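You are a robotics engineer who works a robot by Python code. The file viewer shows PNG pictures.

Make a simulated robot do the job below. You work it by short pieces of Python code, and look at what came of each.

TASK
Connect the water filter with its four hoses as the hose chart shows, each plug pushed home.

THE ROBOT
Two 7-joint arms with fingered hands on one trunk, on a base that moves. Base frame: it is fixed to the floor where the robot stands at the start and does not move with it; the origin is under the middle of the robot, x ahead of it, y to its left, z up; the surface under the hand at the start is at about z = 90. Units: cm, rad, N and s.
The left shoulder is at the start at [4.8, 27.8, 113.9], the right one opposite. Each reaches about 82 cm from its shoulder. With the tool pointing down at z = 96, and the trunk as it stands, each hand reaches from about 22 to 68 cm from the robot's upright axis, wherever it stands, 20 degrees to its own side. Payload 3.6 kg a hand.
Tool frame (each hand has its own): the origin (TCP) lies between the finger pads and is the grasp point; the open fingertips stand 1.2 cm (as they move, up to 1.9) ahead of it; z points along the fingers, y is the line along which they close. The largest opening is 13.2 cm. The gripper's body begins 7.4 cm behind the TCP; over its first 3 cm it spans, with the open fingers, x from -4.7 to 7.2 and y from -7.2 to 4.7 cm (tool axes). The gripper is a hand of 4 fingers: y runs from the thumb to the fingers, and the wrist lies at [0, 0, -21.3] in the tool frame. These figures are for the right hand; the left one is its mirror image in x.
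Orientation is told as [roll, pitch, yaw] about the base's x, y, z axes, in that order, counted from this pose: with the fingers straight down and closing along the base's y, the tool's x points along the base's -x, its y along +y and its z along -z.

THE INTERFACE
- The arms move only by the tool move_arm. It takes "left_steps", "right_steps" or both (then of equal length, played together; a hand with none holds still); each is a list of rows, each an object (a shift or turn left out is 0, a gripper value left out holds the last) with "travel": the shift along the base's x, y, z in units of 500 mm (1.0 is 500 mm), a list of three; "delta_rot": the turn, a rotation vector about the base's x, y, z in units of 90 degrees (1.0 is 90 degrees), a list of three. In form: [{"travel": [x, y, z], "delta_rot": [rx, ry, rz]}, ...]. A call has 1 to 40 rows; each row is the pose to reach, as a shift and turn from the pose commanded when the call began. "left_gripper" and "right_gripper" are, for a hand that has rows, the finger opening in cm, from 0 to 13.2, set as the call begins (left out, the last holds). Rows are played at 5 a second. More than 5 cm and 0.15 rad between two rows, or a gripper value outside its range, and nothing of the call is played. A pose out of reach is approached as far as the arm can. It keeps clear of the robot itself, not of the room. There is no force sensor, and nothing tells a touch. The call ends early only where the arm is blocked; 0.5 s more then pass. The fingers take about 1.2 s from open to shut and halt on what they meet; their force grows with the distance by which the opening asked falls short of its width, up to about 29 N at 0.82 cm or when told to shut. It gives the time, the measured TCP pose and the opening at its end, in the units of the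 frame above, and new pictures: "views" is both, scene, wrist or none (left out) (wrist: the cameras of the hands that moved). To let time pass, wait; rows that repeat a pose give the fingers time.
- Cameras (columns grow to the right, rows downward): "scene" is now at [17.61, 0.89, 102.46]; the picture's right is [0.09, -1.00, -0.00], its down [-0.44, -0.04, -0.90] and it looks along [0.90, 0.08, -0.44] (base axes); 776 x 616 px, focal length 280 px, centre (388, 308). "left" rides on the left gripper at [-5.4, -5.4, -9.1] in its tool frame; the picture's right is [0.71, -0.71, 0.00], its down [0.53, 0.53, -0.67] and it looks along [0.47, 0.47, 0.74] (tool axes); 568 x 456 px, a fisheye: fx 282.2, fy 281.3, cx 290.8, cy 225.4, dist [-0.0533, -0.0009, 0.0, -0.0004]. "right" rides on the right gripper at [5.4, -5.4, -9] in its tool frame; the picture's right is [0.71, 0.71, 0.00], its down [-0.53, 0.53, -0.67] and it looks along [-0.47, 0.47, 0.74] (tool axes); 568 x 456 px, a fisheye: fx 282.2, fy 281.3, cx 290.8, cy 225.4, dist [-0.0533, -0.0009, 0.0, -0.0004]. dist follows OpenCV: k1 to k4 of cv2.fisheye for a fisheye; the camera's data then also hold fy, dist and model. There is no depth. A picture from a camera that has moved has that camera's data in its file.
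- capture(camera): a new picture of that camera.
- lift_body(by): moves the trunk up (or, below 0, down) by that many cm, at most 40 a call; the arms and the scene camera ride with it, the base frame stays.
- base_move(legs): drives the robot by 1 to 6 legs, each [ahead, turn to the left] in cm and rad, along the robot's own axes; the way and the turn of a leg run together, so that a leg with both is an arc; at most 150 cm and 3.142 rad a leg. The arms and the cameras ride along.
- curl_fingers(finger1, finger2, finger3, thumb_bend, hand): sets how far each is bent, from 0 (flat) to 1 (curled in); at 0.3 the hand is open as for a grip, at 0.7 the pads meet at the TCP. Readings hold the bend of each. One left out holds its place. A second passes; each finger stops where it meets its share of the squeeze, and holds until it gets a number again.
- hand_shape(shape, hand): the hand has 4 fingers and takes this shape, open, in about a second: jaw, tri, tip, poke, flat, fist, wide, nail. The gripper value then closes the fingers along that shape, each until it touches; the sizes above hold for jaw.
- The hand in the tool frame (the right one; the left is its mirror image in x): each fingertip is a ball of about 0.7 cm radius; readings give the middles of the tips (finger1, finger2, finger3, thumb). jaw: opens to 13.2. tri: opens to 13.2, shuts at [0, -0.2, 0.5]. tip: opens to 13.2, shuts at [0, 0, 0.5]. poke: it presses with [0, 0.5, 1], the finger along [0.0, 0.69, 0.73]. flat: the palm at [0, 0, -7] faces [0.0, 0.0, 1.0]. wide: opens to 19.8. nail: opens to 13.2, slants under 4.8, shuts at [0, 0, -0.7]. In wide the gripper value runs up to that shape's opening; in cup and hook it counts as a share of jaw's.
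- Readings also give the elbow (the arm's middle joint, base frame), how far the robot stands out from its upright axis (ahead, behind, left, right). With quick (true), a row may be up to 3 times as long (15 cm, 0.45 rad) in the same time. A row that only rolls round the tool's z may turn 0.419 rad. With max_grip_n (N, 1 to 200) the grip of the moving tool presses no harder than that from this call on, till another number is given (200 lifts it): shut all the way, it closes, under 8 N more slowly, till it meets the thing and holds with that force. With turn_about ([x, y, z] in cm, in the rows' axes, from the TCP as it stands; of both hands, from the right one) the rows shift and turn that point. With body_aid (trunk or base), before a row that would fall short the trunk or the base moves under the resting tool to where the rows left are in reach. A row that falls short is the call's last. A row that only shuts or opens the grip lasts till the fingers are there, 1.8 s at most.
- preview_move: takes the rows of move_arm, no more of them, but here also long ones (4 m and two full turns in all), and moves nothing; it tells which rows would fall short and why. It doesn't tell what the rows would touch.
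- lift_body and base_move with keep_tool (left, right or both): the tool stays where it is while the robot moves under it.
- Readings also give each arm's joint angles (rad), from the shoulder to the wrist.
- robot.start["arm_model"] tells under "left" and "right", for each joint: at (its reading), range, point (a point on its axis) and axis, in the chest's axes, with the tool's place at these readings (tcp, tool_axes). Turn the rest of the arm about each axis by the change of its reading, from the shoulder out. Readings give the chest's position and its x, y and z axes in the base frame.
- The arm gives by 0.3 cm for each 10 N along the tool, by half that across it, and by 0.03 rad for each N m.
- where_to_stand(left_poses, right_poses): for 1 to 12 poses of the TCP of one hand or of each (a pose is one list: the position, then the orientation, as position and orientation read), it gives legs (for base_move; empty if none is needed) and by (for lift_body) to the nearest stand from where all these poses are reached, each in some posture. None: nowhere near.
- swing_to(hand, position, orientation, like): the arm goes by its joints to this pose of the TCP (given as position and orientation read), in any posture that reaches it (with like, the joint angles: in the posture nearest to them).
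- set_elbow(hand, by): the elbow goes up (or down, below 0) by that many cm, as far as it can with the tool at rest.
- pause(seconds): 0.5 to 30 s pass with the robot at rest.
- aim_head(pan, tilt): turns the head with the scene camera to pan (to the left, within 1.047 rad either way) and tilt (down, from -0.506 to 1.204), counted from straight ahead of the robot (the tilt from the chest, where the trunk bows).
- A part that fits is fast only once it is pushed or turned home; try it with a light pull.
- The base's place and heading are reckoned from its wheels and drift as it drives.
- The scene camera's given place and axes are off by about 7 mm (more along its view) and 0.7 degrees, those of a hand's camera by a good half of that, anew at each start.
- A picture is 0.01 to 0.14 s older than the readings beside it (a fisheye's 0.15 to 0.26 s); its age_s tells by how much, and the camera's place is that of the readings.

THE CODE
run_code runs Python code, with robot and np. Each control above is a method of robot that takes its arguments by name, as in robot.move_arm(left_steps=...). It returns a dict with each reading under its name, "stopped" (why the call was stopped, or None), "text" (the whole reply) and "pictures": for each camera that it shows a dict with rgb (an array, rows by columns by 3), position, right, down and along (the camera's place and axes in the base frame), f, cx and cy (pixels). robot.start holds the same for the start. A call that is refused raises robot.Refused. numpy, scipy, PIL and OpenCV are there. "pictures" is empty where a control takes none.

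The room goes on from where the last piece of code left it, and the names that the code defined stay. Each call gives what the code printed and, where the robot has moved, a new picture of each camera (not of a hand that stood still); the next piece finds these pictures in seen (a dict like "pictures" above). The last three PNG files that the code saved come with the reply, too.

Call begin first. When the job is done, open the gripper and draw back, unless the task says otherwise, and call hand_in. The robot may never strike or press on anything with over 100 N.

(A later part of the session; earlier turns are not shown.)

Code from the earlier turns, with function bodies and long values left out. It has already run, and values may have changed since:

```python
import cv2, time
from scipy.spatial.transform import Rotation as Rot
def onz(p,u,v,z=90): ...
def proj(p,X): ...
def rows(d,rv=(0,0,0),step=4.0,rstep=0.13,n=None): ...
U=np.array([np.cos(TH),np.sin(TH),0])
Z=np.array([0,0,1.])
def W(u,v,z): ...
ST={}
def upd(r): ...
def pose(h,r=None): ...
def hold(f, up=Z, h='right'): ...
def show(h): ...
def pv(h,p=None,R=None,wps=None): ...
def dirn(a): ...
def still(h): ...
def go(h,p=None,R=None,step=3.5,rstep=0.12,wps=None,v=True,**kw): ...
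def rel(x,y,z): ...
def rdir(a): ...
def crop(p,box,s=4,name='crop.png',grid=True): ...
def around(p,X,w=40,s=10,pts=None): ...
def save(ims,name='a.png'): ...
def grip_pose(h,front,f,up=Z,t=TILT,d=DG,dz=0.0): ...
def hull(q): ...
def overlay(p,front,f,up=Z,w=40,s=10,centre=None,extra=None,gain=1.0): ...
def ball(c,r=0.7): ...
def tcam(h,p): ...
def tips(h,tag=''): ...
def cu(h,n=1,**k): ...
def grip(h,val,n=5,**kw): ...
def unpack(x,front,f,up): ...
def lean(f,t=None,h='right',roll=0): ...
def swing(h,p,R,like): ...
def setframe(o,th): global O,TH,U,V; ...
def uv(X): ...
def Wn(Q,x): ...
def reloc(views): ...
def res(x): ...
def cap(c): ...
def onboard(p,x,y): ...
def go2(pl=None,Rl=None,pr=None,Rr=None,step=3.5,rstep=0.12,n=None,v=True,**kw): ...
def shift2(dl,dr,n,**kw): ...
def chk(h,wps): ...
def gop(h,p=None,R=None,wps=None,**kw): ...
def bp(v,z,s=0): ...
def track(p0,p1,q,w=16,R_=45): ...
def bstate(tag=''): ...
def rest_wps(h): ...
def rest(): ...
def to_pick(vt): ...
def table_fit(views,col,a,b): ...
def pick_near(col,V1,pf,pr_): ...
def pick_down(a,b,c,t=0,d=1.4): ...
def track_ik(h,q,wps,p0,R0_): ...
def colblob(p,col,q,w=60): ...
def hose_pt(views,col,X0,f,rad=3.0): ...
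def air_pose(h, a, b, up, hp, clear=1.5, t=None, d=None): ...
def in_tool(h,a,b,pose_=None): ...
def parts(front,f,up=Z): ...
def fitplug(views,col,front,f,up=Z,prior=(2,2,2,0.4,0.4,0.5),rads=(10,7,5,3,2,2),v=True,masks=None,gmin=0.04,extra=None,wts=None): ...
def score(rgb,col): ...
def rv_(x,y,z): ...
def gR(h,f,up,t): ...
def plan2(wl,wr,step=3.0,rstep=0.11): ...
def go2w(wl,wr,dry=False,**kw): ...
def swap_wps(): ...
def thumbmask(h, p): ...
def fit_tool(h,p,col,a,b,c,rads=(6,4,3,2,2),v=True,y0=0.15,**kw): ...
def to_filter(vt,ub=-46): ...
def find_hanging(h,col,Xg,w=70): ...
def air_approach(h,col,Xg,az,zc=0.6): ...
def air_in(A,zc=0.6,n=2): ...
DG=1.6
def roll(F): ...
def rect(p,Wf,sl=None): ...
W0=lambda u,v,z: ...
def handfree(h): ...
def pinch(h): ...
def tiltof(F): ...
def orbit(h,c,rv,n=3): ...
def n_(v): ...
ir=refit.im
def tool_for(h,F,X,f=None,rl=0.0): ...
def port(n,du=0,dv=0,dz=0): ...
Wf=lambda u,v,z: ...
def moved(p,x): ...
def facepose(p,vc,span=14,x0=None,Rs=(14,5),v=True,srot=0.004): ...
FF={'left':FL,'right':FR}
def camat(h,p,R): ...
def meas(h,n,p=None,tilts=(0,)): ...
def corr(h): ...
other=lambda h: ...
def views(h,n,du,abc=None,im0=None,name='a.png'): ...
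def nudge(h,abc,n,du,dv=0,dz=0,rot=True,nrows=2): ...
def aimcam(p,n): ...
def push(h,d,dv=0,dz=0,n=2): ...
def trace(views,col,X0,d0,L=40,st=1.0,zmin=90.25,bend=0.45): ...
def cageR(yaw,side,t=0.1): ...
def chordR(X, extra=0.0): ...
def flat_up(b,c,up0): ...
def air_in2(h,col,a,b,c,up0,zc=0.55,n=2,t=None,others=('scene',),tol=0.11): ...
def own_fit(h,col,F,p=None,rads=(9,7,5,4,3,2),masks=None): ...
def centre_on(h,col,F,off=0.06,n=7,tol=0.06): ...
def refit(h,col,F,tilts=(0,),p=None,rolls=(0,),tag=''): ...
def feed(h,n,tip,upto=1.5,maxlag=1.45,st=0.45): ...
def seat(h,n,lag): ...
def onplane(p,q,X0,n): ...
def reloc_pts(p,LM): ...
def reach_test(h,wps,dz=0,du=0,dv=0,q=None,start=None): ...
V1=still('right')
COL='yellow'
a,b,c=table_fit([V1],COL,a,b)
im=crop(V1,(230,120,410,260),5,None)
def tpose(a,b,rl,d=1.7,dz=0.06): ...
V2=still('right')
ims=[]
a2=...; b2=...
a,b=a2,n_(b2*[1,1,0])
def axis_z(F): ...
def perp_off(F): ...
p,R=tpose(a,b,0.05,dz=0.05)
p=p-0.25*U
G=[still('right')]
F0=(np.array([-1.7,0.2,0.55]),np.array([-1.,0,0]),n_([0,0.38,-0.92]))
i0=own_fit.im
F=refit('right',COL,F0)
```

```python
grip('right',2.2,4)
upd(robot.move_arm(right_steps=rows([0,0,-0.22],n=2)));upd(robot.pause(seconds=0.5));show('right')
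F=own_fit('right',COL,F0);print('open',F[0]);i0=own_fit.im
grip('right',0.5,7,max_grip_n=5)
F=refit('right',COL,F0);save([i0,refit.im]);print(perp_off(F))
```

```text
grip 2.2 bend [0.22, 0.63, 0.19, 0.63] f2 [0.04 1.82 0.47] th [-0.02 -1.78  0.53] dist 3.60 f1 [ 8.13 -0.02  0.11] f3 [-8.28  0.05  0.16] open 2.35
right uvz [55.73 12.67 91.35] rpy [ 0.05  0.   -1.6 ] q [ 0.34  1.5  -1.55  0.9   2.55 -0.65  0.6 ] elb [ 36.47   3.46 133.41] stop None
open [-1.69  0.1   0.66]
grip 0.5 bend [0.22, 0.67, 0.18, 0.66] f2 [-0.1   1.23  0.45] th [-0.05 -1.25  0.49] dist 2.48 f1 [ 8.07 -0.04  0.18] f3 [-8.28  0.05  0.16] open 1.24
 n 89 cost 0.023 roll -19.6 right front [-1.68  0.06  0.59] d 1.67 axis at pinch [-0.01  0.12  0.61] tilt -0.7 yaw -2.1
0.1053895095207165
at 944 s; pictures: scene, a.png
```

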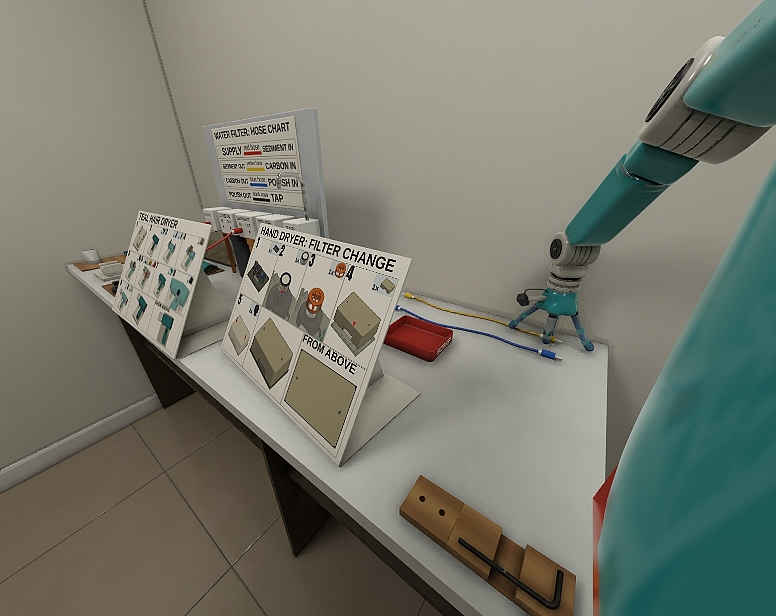

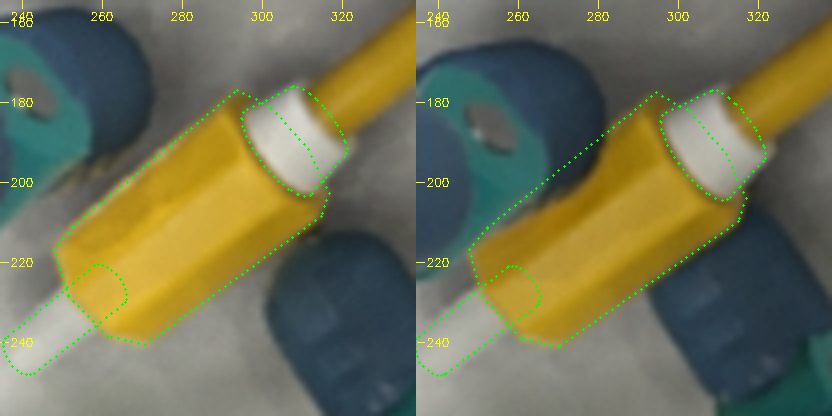

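```python
p,R=pose('right');Ru=hold(R@[-1,0,0])
go('right',wps=[(p+0.6*Z,R),(p+0.6*Z-2.5*U,R),(p+0.5*Z-2.5*U,Ru),(p-2.5*U-0.03*Z,Ru)],step=0.7)
grip('right',2.4,4);upd(robot.move_arm(right_steps=rows([0,0,-0.15],n=2)));upd(robot.pause(seconds=0.5));show('right')
F=own_fit('right',COL,F0);print('open',F[0],F[1]);i0=own_fit.im
grip('right',0.5,7,max_grip_n=5)
F=refit('right',COL,F0);save([i0,refit.im]);print(perp_off(F))
```

```text
right uvz [53.22 12.68 91.27] rpy [ 0.01  0.   -1.6 ] q [ 0.29  1.53 -1.47  1.01  2.48 -0.64  0.67] elb [ 36.79   2.42 134.26] stop None
grip 2.4 bend [0.1, 0.65, 0.09, 0.63] f2 [0.   1.54 0.41] th [ 0.   -1.6   0.39] dist 3.14 f1 [ 9.09 -0.02 -0.63] f3 [-9.32 -0.05 -0.77] open 2.38
right uvz [53.45 12.69 91.25] rpy [ 0.01  0.   -1.6 ] q [ 0.29  1.53 -1.47  1.    2.48 -0.64  0.67] elb [ 36.71   2.48 134.23] stop None
open [-1.66 -0.4   0.54] [-0.99 -0.12 -0.02]
grip 0.5 bend [0.15, 0.67, 0.17, 0.66] f2 [0.03 1.18 0.48] th [-0.07 -1.22  0.51] dist 2.40 f1 [ 8.65 -0.03 -0.03] f3 [-8.62 -0.03 -0.09] open 1.17
 n 86 cost 0.023 roll -17.1 right front [-1.71  0.01  0.54] d 1.71 axis at pinch [-0.01  0.13  0.55] tilt -0.3 yaw -4.2
0.05372038496699672
at 950 s; pictures: scene, right, a.png
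```

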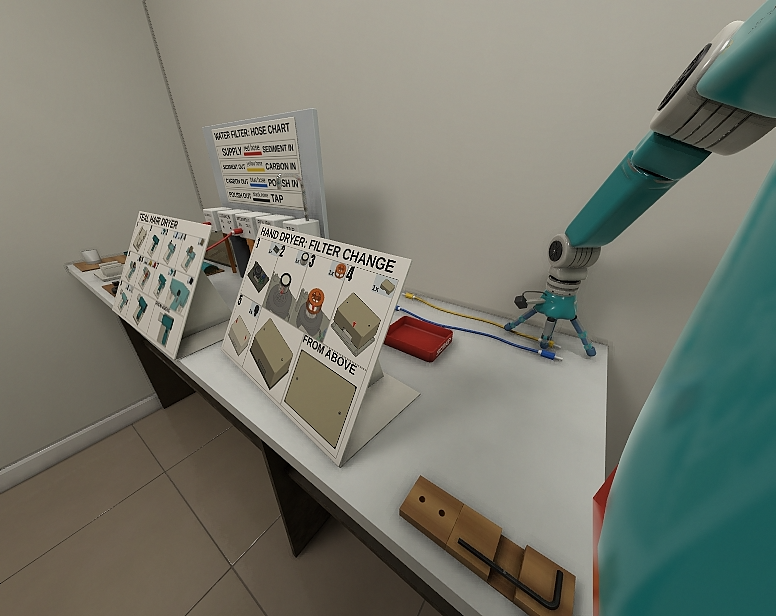

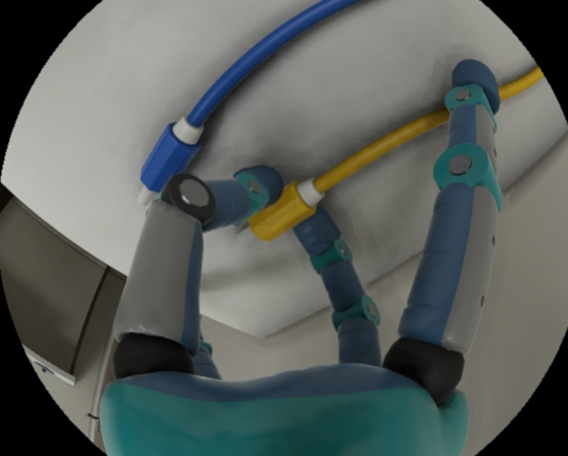

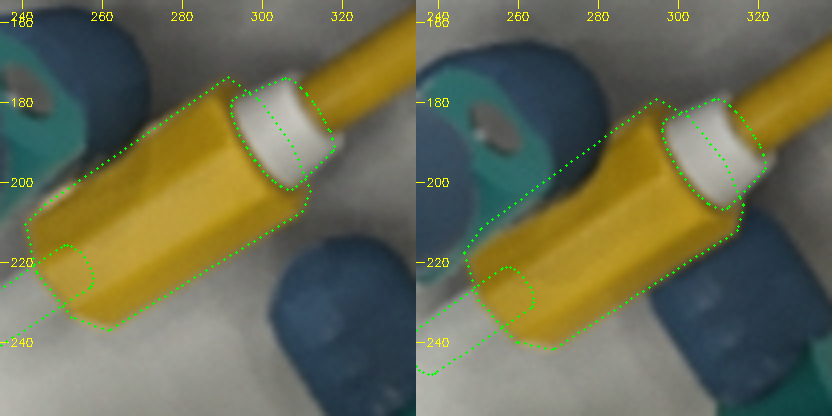

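```python
FF['right']=F
def hangR(h,az,t,psi=0.0):
    # tool orientation with tool z toward azimuth az (robot frame) and a plumb line at tilt t, yawed psi to the finger2 side
    sx=1 if h=='right' else -1
    g=np.array([sx*np.cos(t)*np.cos(psi),np.sin(psi),-np.sin(t)*np.cos(psi)]);hT=n_(np.array([0,0,1.])-g*g[2]);hw=rdir(az)
    return np.c_[-Z,hw,np.cross(-Z,hw)]@np.c_[g,hT,np.cross(g,hT)].T
TILT=np.radians(40)
p_,R_=grip_pose('left',rel(43,13,117),-Z,rdir(1.57),t=TILT,d=DG)
gop('left',wps=[(rel(45,20,124),lean(rdir(0),0.3,'left')),(p_,R_)]);grip('left',3.4,2)
UP=[(W(53.3,13,95),Ru),(W(53,18,108),hold(dirn(-1.57))),(W(52,26,124),lean(dirn(-0.6),0.1)),(W(50,32,142),lean(dirn(0.3),0.6))]
UP2=[(W(42,38,166),lean(dirn(0.7),1.2)),(W(25,44,167),lean(dirn(1.3),1.2)),(rel(48,-20,166),lean(rdir(0.4),1.3)),(rel(45,-3,159),hangR('right',0.6,-0.1,0.2))]
reach_test('right',UP+UP2+[(rel(45,-3,159),hangR('right',0.6,0.85,0.2))])
print(pv('right',wps=UP))
```

```text
left uvz [-35.2   39.32 118.96] rpy [ 0.   -0.87 -0.01] q [ 0.9   1.04 -0.85  1.89  1.92 -0.99  0.8 ] elb [-73.01  20.69 130.51] stop None
grip 3.4 bend [0.07, 0.61, 0.05, 0.6] f2 [0.01 2.33 0.48] th [-0.01 -2.33  0.54] dist 4.66 f1 [-9.47  0.03 -0.74] f3 [ 9.65  0.02 -0.83] open 3.4
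dz 0 du 0 dv 0 [(0.0, 0.39), (0.0, 0.44), (0.0, 0.5), (0.0, 0.32), (0.0, 0.22), (0.0, 0.27), (0.0, 0.37), (0.0, 0.39), (0.0, 0.24)] [ 1.13  0.56 -0.74  2.14 -0.76 -0.86 -0.32] elbow [ 14.52  28.5  129.37]
every row is in reach
right fingertips at the last pose, as now bent (base frame): [[80.8, -14.2, 136.7], [88.2, -13.2, 141.1], [94.4, -14.7, 145.9], [88.1, -15.6, 141.1]]
at 957 s; pictures: scene, left
```

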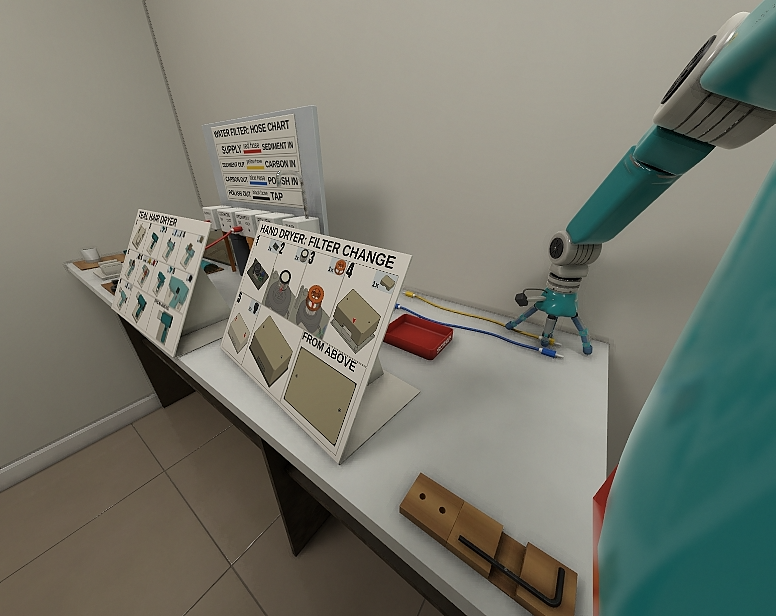

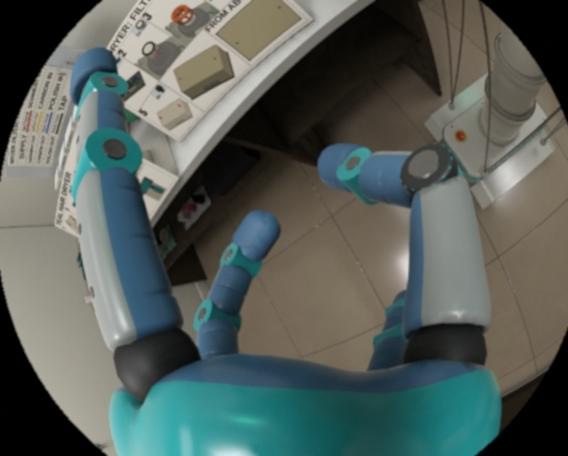

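```python
go('right',*UP[0],step=1.0,v=False);grip('right',0.5,2,max_grip_n=12)
FF['right']=refit('right',COL,FF['right']);i0=refit.im
gop('right',wps=UP[1:],step=3.0,rstep=0.13)
FF['right']=refit('right',COL,FF['right'],tilts=(0,-0.2));save([i0,refit.im])
```

```text
grip 0.5 bend [0.19, 0.67, 0.26, 0.66] f2 [0.02 1.2  0.49] th [-0.07 -1.22  0.51] dist 2.42 f1 [8.17 0.03 0.18] f3 [-7.73 -0.01  0.45] open 1.05
 n 86 cost 0.024 roll -16.6 right front [-1.7   0.02  0.43] d 1.69 axis at pinch [-0.01  0.13  0.57] tilt -4.5 yaw -3.6
right uvz [ 50.07  32.09 142.13] rpy [ 0.01 -0.6   0.3 ] q [ 1.05  1.89 -0.7   1.46  1.29 -1.7  -0.47] elb [ 34.97   1.88 148.71] stop None
 n 73 cost 0.019 roll -11.4 right front [-1.62  0.04  0.2 ] d 1.64 axis at pinch [-0.    0.08  0.51] tilt -10.7 yaw -1.4
at 964 s; pictures: scene, right, a.png
```

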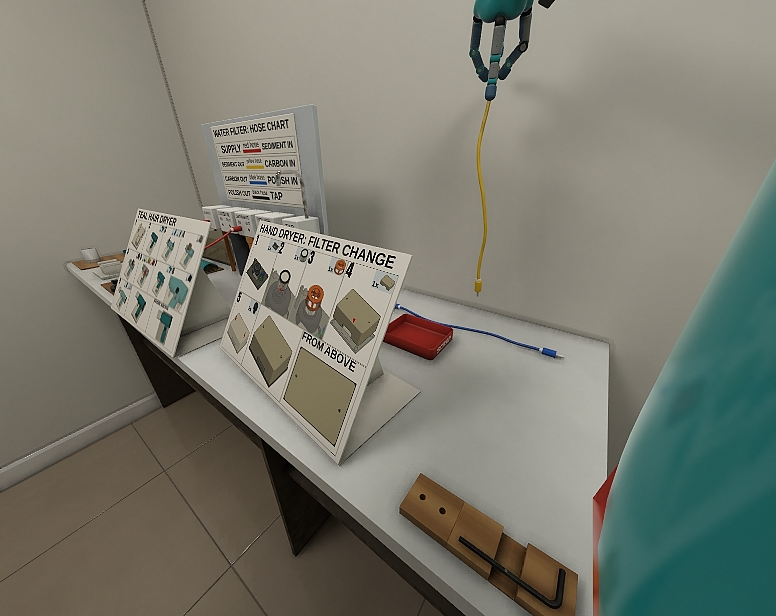

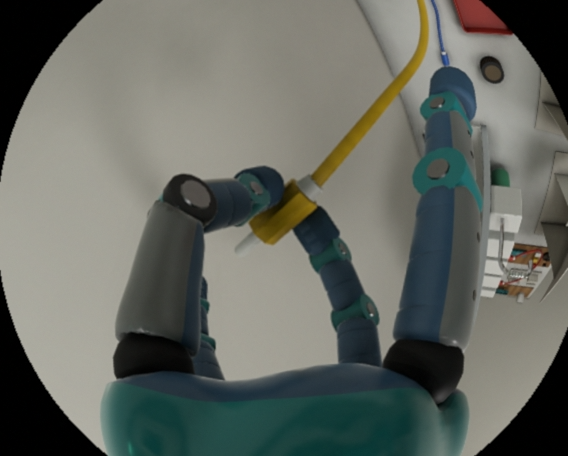

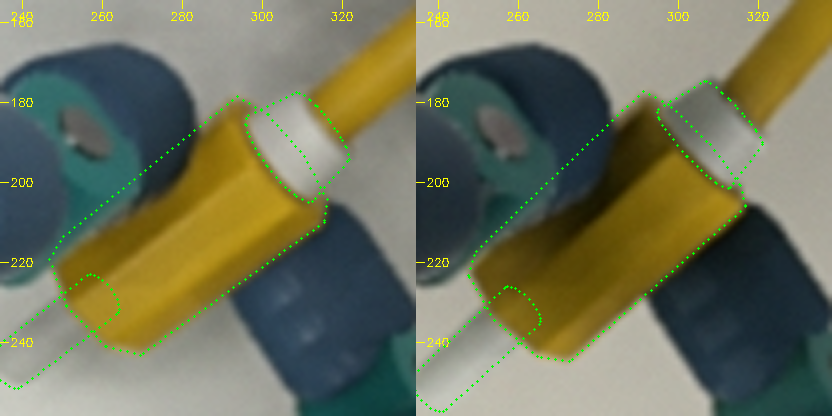

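```python
gop('right',wps=UP2[:2],step=3.5,rstep=0.13,v=False)
gop('right',wps=UP2[2:],step=3.0,rstep=0.13)
upd(robot.aim_head(pan=0,tilt=0.35));upd(robot.pause(seconds=1.5))
FF['right']=refit('right',COL,FF['right']);i0=refit.im
s_,l_,X_=find_hanging('left',COL,rel(45,-2,117.5),w=60)
print([(X_-rel(0,0,0))@rdir(0),(X_-rel(0,0,0))@rdir(1.5708),X_[2]])
save([cv2.resize(i0,(400,400)),around(s_,X_,50,4),around(l_,X_,50,4)])
```

```text
right uvz [-18.97  41.4  158.91] rpy [-1.07 -1.35  3.25] q [ 1.64  0.84 -0.64  2.11  0.84 -1.31 -0.7 ] elb [ 17.93  27.75 147.36] stop None
 n 70 cost 0.014 roll -11.6 right front [-1.63  0.04  0.26] d 1.64 axis at pinch [-0.    0.07  0.52] tilt -9.1 yaw -1.0
[np.float64(47.211561310357176), np.float64(-3.808426193401069), np.float64(118.28203648819658)]
at 977 s; pictures: scene, right, a.png
```

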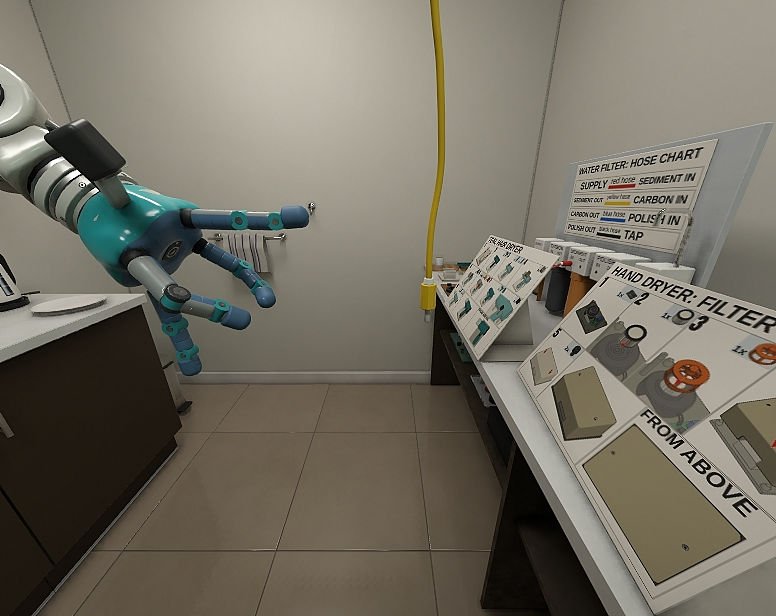

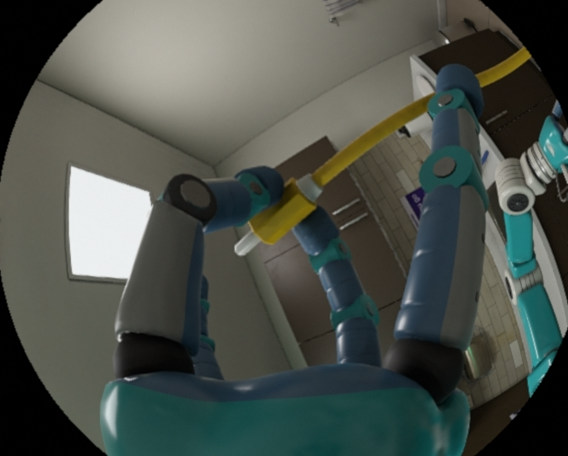

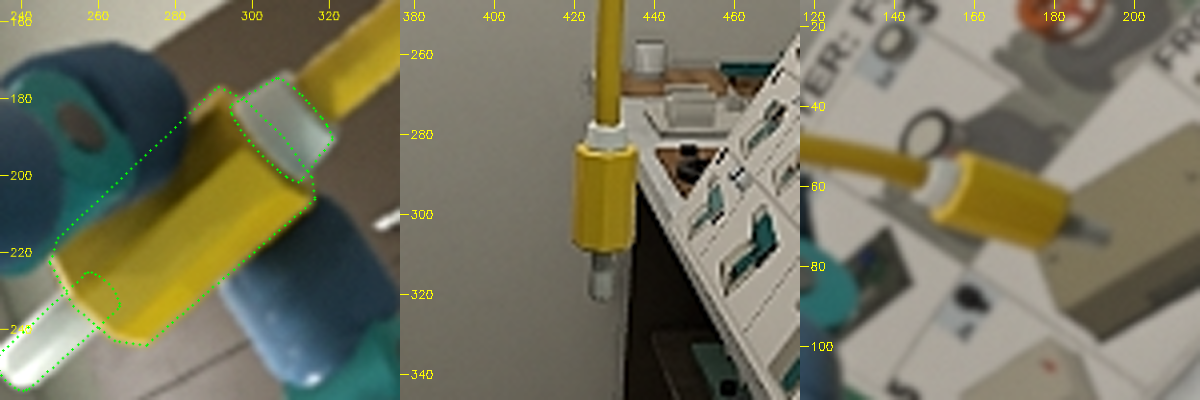

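```python
def air_take(h,col,X_,az,clear=1.45):
    up0=rdir(az);s_,l_=cap('scene'),cap(h)
    a,b,c=fitplug([s_,l_],col,X_-1.3*Z,-Z,up0,gmin=0.02)
    hp=hose_pt([s_,l_],col,a-10.5*b,b)
    p_,R_,up=air_pose(h,a,b,up0,hp,clear=clear)
    gop(h,p_+6.0*up,R_,step=3,v=False);upd(robot.pause(seconds=0.5))
    s_,l_=cap('scene'),cap(h);a2,b2,c2=fitplug([s_,l_],col,a,b,c,rads=(7,5,4,3,2,2),gmin=0.02);hp=hp+(a2-a)
    ims=[overlay(H,a2,b2,c2,centre=a2-1.3*b,s=4,w=52) for H in(s_,l_)]
    assert np.linalg.norm(a2-a)<1.2 and abs(b2[2])>0.97
    p_,R_,up=air_pose(h,a2,b2,up0,hp,clear=clear)
    go(h,wps=[(p_+1.5*up,R_),(p_+0.6*up,R_),(p_+0.1*up,R_)],step=1.5,v=False);upd(robot.pause(seconds=0.6))
    t,R=pose(h);F=centre_on(h,col,(R.T@(a2-t),R.T@b2,R.T@c2),off=0.07 if h=='left' else 0.05)
    save(ims+[own_fit.im]);return F
F=air_take('left',COL,X_,1.57)
FF['right']=refit('right',COL,FF['right'])
```

```text
fit n [43 57] med 0.09 collar -0.16 dx [-0.    0.02  0.19 -0.01  0.01 -0.18]
hose offset 0.36 at 8.9, yaw 0.122
fit n [41 92] med 0.21 collar 0.02 dx [-0.3  -0.06 -0.08 -0.02  0.01 -0.02]
hose offset 0.27 at 8.9, yaw 0.132
up -0.11 along -0.12 y -0.15 roll 14.9 n 117
up -0.11 along -0.03 y -0.09 roll 15.0 n 117
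up -0.01 along -0.03 y -0.01 roll 15.0 n 116
 n 68 cost 0.008 roll -11.2 right front [-1.61 -0.03  0.22] d 1.63 axis at pinch [-0.    0.03  0.51] tilt -10.4 yaw -2.0
at 983 s; pictures: scene, left, a.png
```

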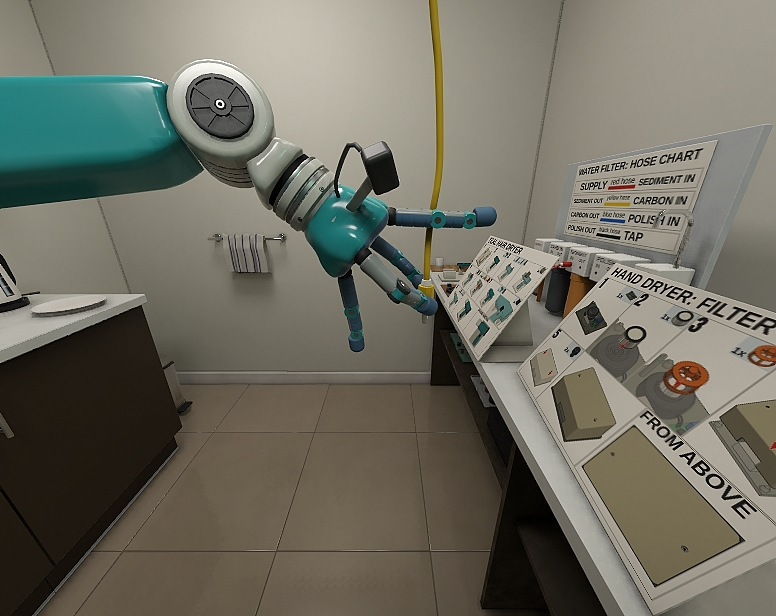

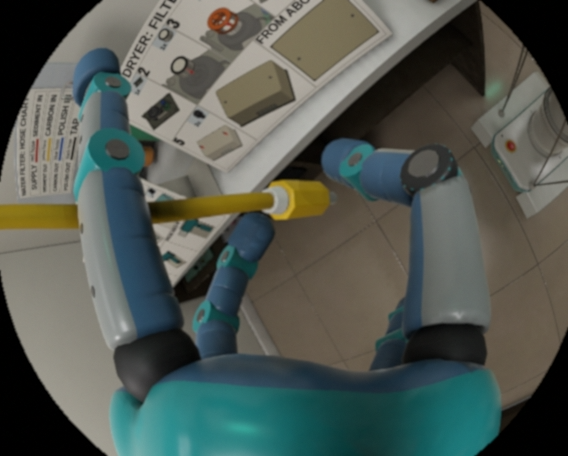

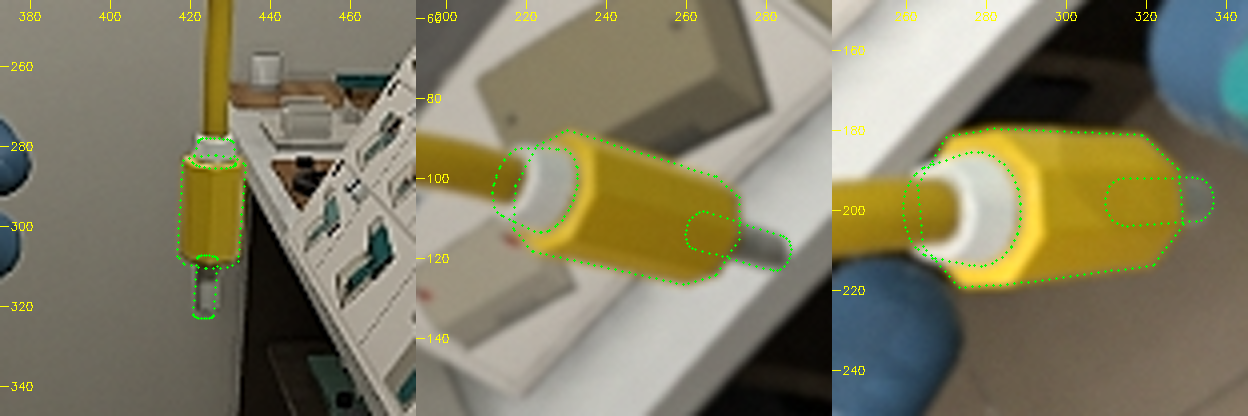

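```python
grip('left',0.5,8,max_grip_n=5);grip('left',0.5,2,max_grip_n=12)
FF['left']=refit('left',COL,F);il=refit.im
assert -0.03<perp_off(FF['left'])<0.17,perp_off(FF['left'])
grip('right',0.5,2,max_grip_n=7)
pc=np.array([0,0.05,0.52]);p,R=pose('right');PC=p+R@pc
for t in(0.2,0.5):
    R2=hangR('right',0.6,t,0.2);gop('right',PC-R2@pc,R2,rstep=0.1);upd(robot.pause(seconds=0.5))
    print('span %.2f'%np.linalg.norm(pinch('left')-pinch('right')))
    FF['right']=refit('right',COL,FF['right'],tilts=(0,0.15,0.3));ir=refit.im
FF['left']=refit('left',COL,FF['left']);save([refit.im,ir])
```

```text
grip 0.5 bend [0.19, 0.67, 0.18, 0.65] f2 [0.02 1.32 0.34] th [ 0.   -1.29  0.5 ] dist 2.61 f1 [-8.2   0.    0.09] f3 [8.31 0.   0.05] open 1.54
grip 0.5 bend [0.18, 0.67, 0.17, 0.66] f2 [-0.05  1.26  0.42] th [-0.04 -1.2   0.44] dist 2.46 f1 [-8.41  0.02  0.02] f3 [ 8.46 -0.04  0.04] open 1.44
 n 84 cost 0.026 roll 17.5 left front [1.12 0.03 1.48] d 1.48 axis at pinch [0.06 0.1  0.45] tilt 44.2 yaw -2.7
Traceback (most recent call last):
  File "code152", line 3, in <module>
    assert -0.03<perp_off(FF['left'])<0.17,perp_off(FF['left'])
           ^^^^^^^^^^^^^^^^^^^^^^^^^^^^^^^
AssertionError: -0.07986700624432912
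at 986 s; pictures: scene, left
```

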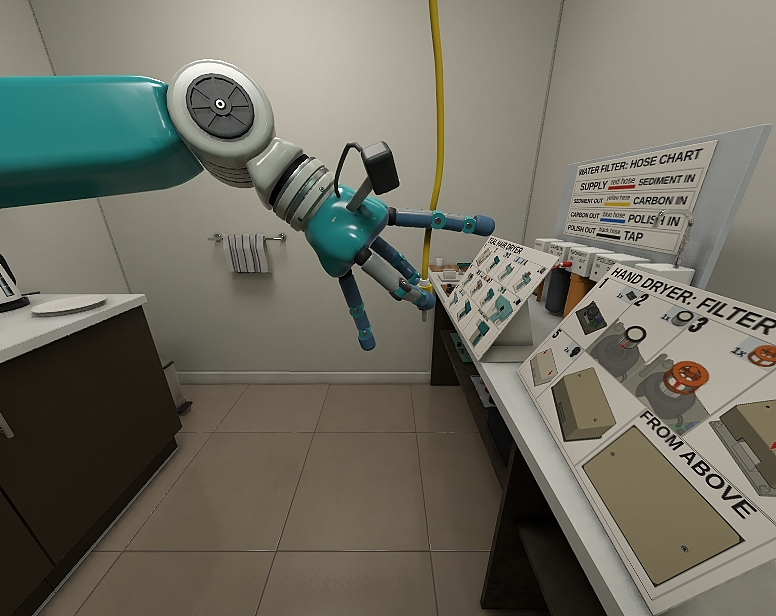

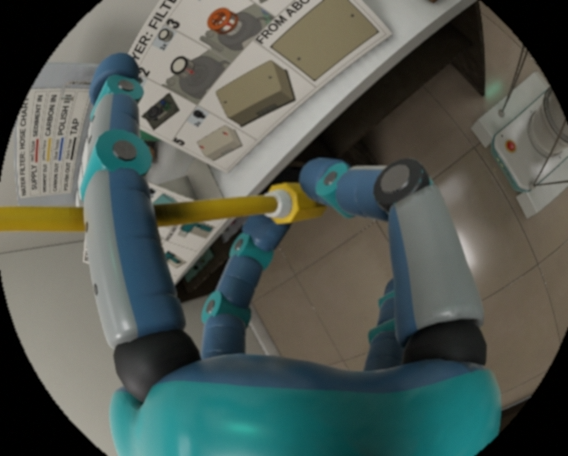

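```python
def square_up(h,col,F,maxrot=0.45):
    F=own_fit(h,col,F);t,R=pose(h);a,b,c=t+R@F[0],R@F[1],R@F[2]
    upT=n_([-F[1][2]*np.sign(F[1][0]),0,abs(F[1][0])]);u0=-(R@upT);u0=n_(u0-b*(u0@b));u1=flat_up(b,c,u0)
    ang=np.arctan2(np.cross(u0,u1)@b,u0@u1);print('roll',roll(F),'turn',round(ang,3))
    Q=Rot.from_rotvec(b*ang).as_matrix();cc=a-DG*b
    if abs(ang)>0.04: gop(h,cc+Q@(t-cc),Q@R,rstep=0.1,v=False);upd(robot.pause(seconds=0.5))
    t,R=pose(h);return (R.T@(a-t),R.T@b,R.T@c)
grip('left',3.2,4);upd(robot.pause(seconds=1.0))
F=square_up('left',COL,F)
F=centre_on('left',COL,F,off=0.12);i0=own_fit.im
print(roll(F))
FF['right']=refit('right',COL,FF['right'])
save([i0,refit.im])
```

```text
grip 3.2 bend [0.05, 0.61, 0.05, 0.6] f2 [0.05 2.21 0.5 ] th [-0.05 -2.12  0.44] dist 4.33 f1 [-9.62  0.03 -0.92] f3 [ 9.6  -0.04 -0.9 ] open 3.33
roll 5.3 turn -0.093
up -0.02 along 0.05 y 0.07 roll -8.0 n 110
-8.0
 n 69 cost 0.011 roll -10.6 right front [-1.6  -0.04  0.2 ] d 1.63 axis at pinch [-0.    0.03  0.52] tilt -11.1 yaw -2.5
at 991 s; pictures: scene, left, a.png
```

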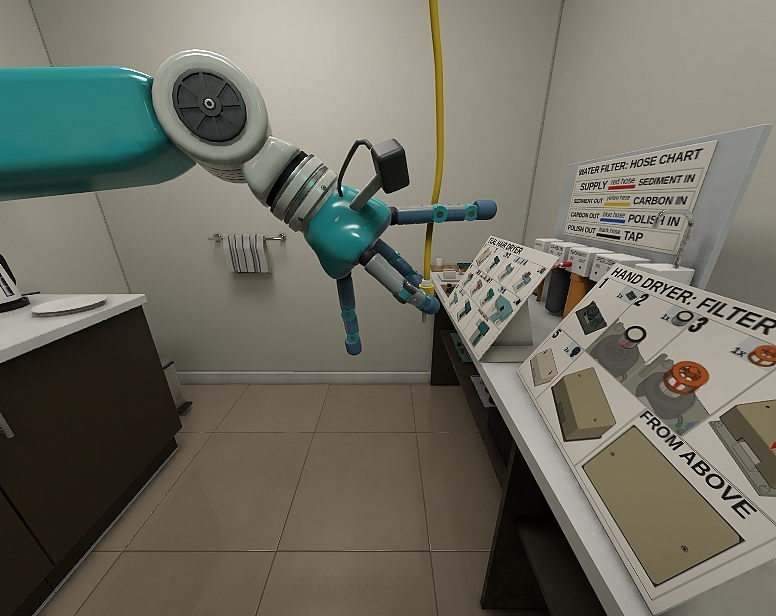

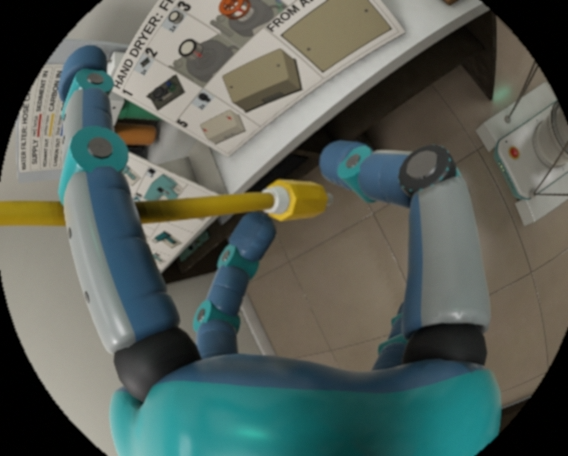

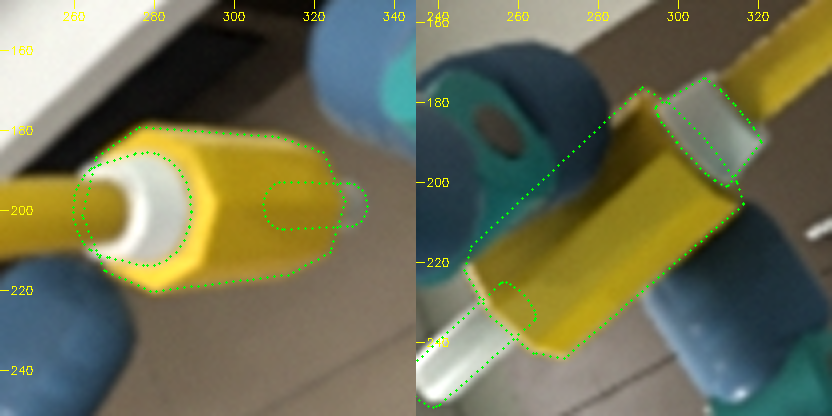

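```python
def close_on_flats(h,col,F,n=16,tol=5.0,lead=0.8):
    hist=[]
    for i in range(n):
        F=own_fit(h,col,F,rads=(5,4,3,2,2));hist.append((ST['clock'],roll(F)))
        if len(hist)>1:
            dr=(hist[-1][1]-hist[-2][1]+22.5)%45-22.5;rate=dr/(hist[-1][0]-hist[-2][0]);pred=(hist[-1][1]+rate*lead+22.5)%45-22.5
            print('roll',hist[-1][1],'rate %.1f pred %.1f off %.2f'%(rate,pred,perp_off(F)))
            if abs(pred)<tol: return F,True
            if abs(rate)<1.0 and i>=1: return F,False
        upd(robot.pause(seconds=0.5))
    return F,False
F,ok=close_on_flats('left',COL,F)
if not ok:
    F=square_up('left',COL,F);F=centre_on('left',COL,F,off=0.12);print(roll(F))
grip('left',0.5,7,max_grip_n=5);grip('left',0.5,2,max_grip_n=12)
FF['left']=refit('left',COL,F);print(perp_off(FF['left']));save([refit.im])
```

```text
roll -7.0 rate 1.8 pred -5.5 off 0.11
roll -6.8 rate 0.4 pred -6.5 off 0.10
roll -7.0 turn 0.123
up -0.02 along -0.00 y 0.03 roll -1.4 n 115
-1.4
grip 0.5 bend [0.22, 0.67, 0.23, 0.65] f2 [0.03 1.31 0.41] th [ 0.03 -1.31  0.52] dist 2.62 f1 [-8.15  0.05  0.08] f3 [7.99 0.07 0.19] open 1.52
grip 0.5 bend [0.26, 0.68, 0.27, 0.65] f2 [-0.01  1.2   0.34] th [ 0.02 -1.21  0.4 ] dist 2.41 f1 [-7.68  0.    0.32] f3 [7.6  0.05 0.31] open 1.47
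 n 84 cost 0.022 roll -0.7 left front [ 1.19 -0.02  1.54] d 1.58 axis at pinch [-0.    0.04  0.51] tilt 41.0 yaw -2.2
0.006296269627657886
at 996 s; pictures: scene, left, a.png
```

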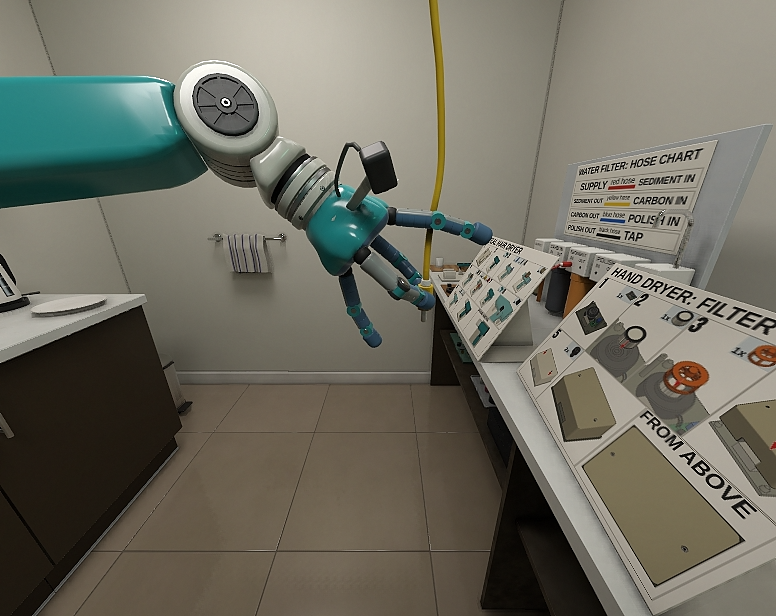

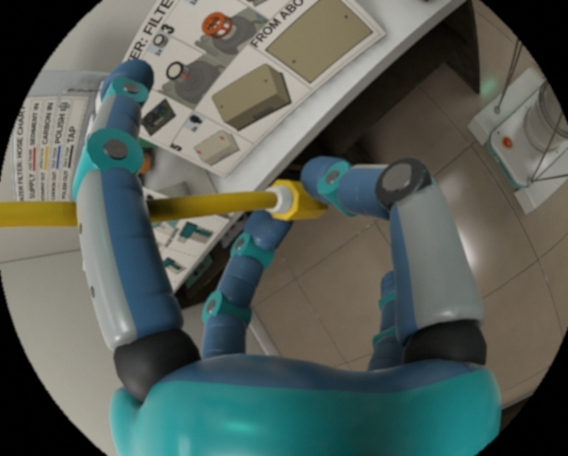

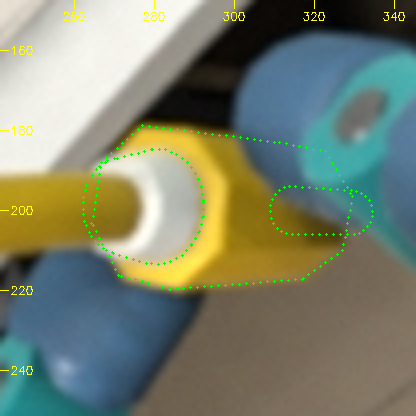

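```python
grip('right',0.5,2,max_grip_n=7)
pc=np.array([0,0.05,0.52]);p,R=pose('right');PC=p+R@pc
for t in(0.2,0.5):
    R2=hangR('right',0.6,t,0.2);gop('right',PC-R2@pc,R2,rstep=0.1);upd(robot.pause(seconds=0.5))
    print('span %.2f'%np.linalg.norm(pinch('left')-pinch('right')))
    FF['right']=refit('right',COL,FF['right'],tilts=(0,0.15,0.3));ir=refit.im
FF['left']=refit('left',COL,FF['left']);save([refit.im,ir]);tips('left');tips('right')
```

```text
grip 0.5 bend [0.19, 0.67, 0.28, 0.67] f2 [0.   1.21 0.61] th [-0.05 -1.26  0.63] dist 2.47 f1 [8.29 0.06 0.12] f3 [-7.44 -0.03  0.38] open 0.95
right uvz [-19.11  41.21 158.73] rpy [-2.36 -1.29 -1.77] q [ 1.46  0.8  -0.67  2.25  0.38 -1.2  -0.56] elb [ 18.53  28.61 142.31] stop None
span 40.21
 n 88 cost 0.032 roll -11.4 right front [-1.62 -0.03  0.39] d 1.62 axis at pinch [-0.01  0.04  0.56] tilt -6.2 yaw -2.5
right uvz [-19.19  41.19 158.55] rpy [-2.74 -1.04 -1.44] q [ 1.29  0.7  -0.72  2.27 -0.13 -1.08 -0.49] elb [ 17.08  29.01 136.11] stop None
span 39.95
 n 81 cost 0.033 roll -18.1 right front [-1.63 -0.01  0.7 ] d 1.64 axis at pinch [0.   0.06 0.6 ] tilt 3.5 yaw -2.7
 n 83 cost 0.025 roll 3.1 left front [ 1.14 -0.    1.49] d 1.51 axis at pinch [0.01 0.03 0.49] tilt 41.6 yaw -1.3
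 bend [0.27, 0.68, 0.27, 0.65] f2 [-0.01  1.2   0.34] th [ 0.02 -1.21  0.4 ] dist 2.41 f1 [-7.56  0.    0.4 ] f3 [7.6  0.05 0.31] open 1.46
 bend [0.18, 0.67, 0.28, 0.67] f2 [0.   1.21 0.61] th [-0.05 -1.26  0.63] dist 2.47 f1 [8.29 0.06 0.12] f3 [-7.44 -0.03  0.38] open 0.94
at 1005 s; pictures: scene, right, a.png
```

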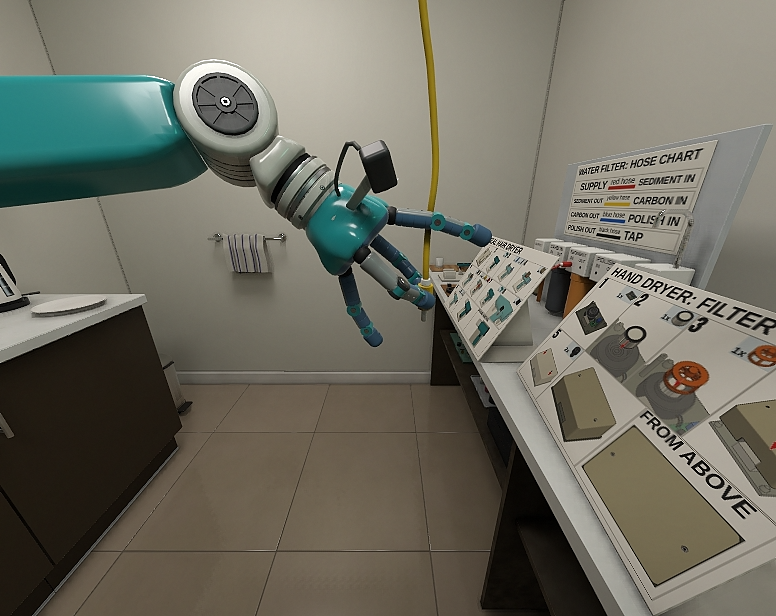

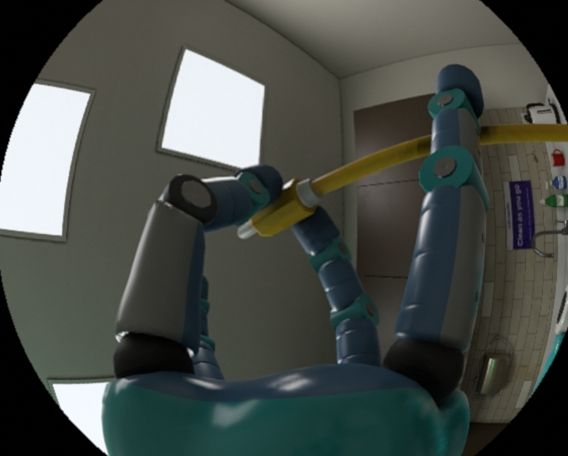

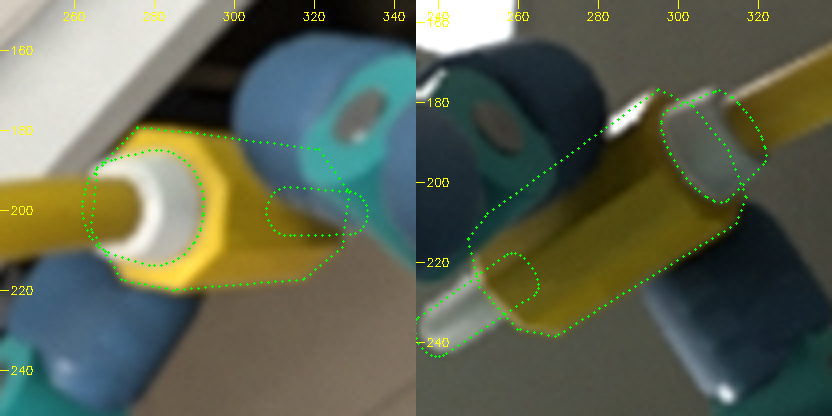

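```python
grip('right',0.5,1,max_grip_n=10)
wl=[(rel(46,1,121),gR('left',rv_(0.05,0.2,-1),rv_(0,1,0.2),TILT)),(rel(46,7,124),gR('left',rv_(0.35,0.45,-0.8),rv_(0.1,0.85,0.5),TILT)),(rel(48,11,131),gR('left',rv_(0.6,0.65,-0.35),rv_(0.1,0.4,0.9),TILT)),(rel(50,14,140),gR('left',rdir(0.45),Z,TILT))]
wr=[(rel(45,-4,157),hangR('right',0.5,0.15,0.15)),(rel(46,-8,153),lean(rdir(0.25),1.3)),(rel(47,-12,148),lean(rdir(-0.1),0.9)),(rel(48,-14,143),lean(rdir(-0.45),0.5))]
print([round(np.linalg.norm(a[0]-b[0]),1) for a,b in zip(wl,wr)])
go2w(wl,wr,step=3.5,rstep=0.13)
FF['right']=refit('right',COL,FF['right'],tilts=(0,-0.15));ir=refit.im
FF['left']=refit('left',COL,FF['left']);save([refit.im,ir])
```

```text
grip 0.5 bend [0.18, 0.67, 0.28, 0.67] f2 [0.05 1.16 0.46] th [ 0.04 -1.19  0.51] dist 2.35 f1 [8.29 0.06 0.12] f3 [-7.44 -0.03  0.38] open 0.98
[np.float64(36.4), np.float64(32.6), np.float64(28.6), np.float64(28.2)]
left uvz [-35.79  46.14 140.02] rpy [-0.01  0.69 -1.13] q [ 1.94  0.79 -1.32  1.77  1.38 -1.79  0.2 ] elb [-57.78  26.76 154.44] stop None
right uvz [ -7.96  44.18 142.9 ] rpy [ 0.01 -0.5   1.11] q [ 2.02  0.84 -1.3   1.66  1.62 -1.78  0.1 ] elb [ 14.27  25.24 156.24] stop None
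 n 74 cost 0.015 roll -11.8 right front [-1.58  0.05  0.96] d 1.64 axis at pinch [0.02 0.1  0.61] tilt 12.1 yaw -1.6
 n 76 cost 0.069 roll 0.9 left front [ 1.13 -0.12  1.08] d 1.25 axis at pinch [ 0.11 -0.16  0.35] tilt 35.4 yaw 1.7
at 1014 s; pictures: scene, right, left, a.png
```

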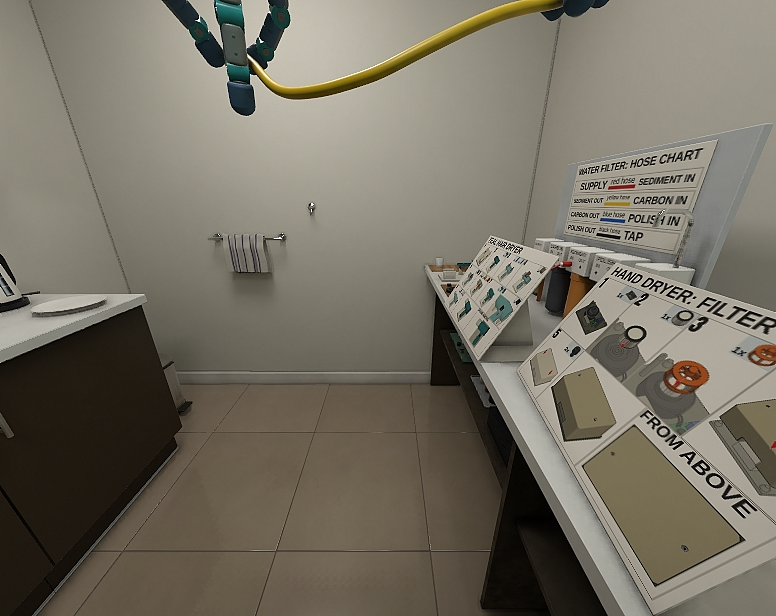

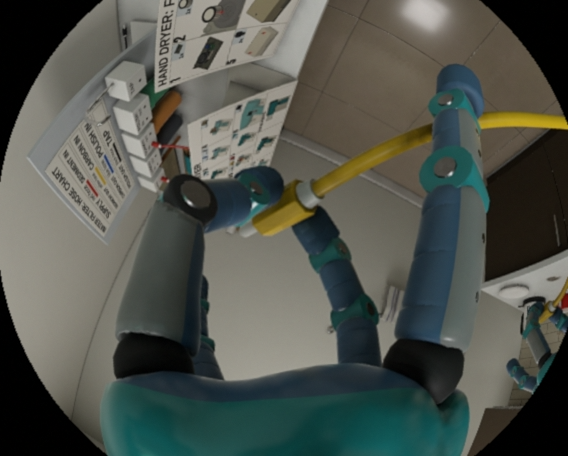

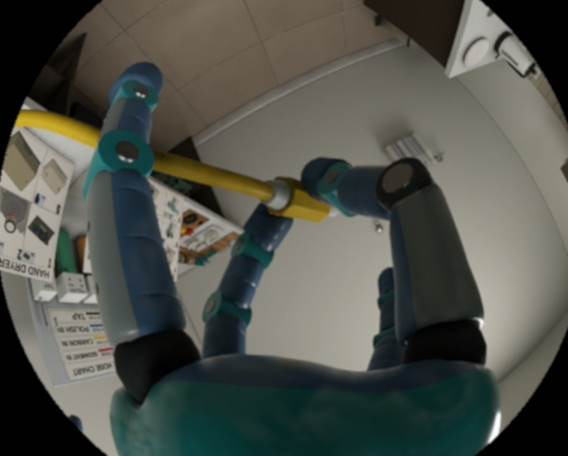

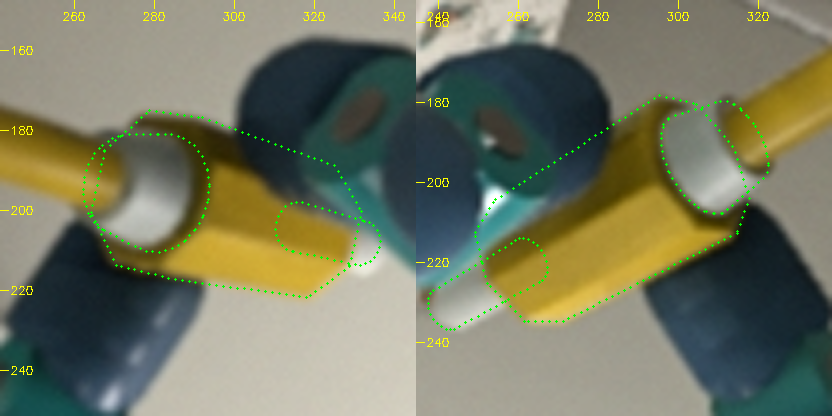

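```python
b0=n_([np.cos(0.5),-0.03,np.sin(0.5)])
FF['left']=refit('left',COL,(np.array([0,0.05,0.5])+1.55*b0,b0,n_([np.sin(0.5),0,-np.cos(0.5)])),tilts=(0,-0.1,0.1),rolls=(0,0.25));save([refit.im]);tips('left');print(perp_off(FF['left']))
```

```text
n 76 cost 0.073 roll 4.9 left front [ 1.23 -0.02  1.2 ] d 1.41 axis at pinch [ 0.07 -0.08  0.4 ] tilt 34.6 yaw 2.3
 bend [0.27, 0.68, 0.27, 0.65] f2 [-0.01  1.2   0.34] th [ 0.02 -1.21  0.4 ] dist 2.41 f1 [-7.56  0.    0.4 ] f3 [7.6  0.05 0.31] open 1.46
-0.11891000876349754
at 1014 s; pictures: a.png
```

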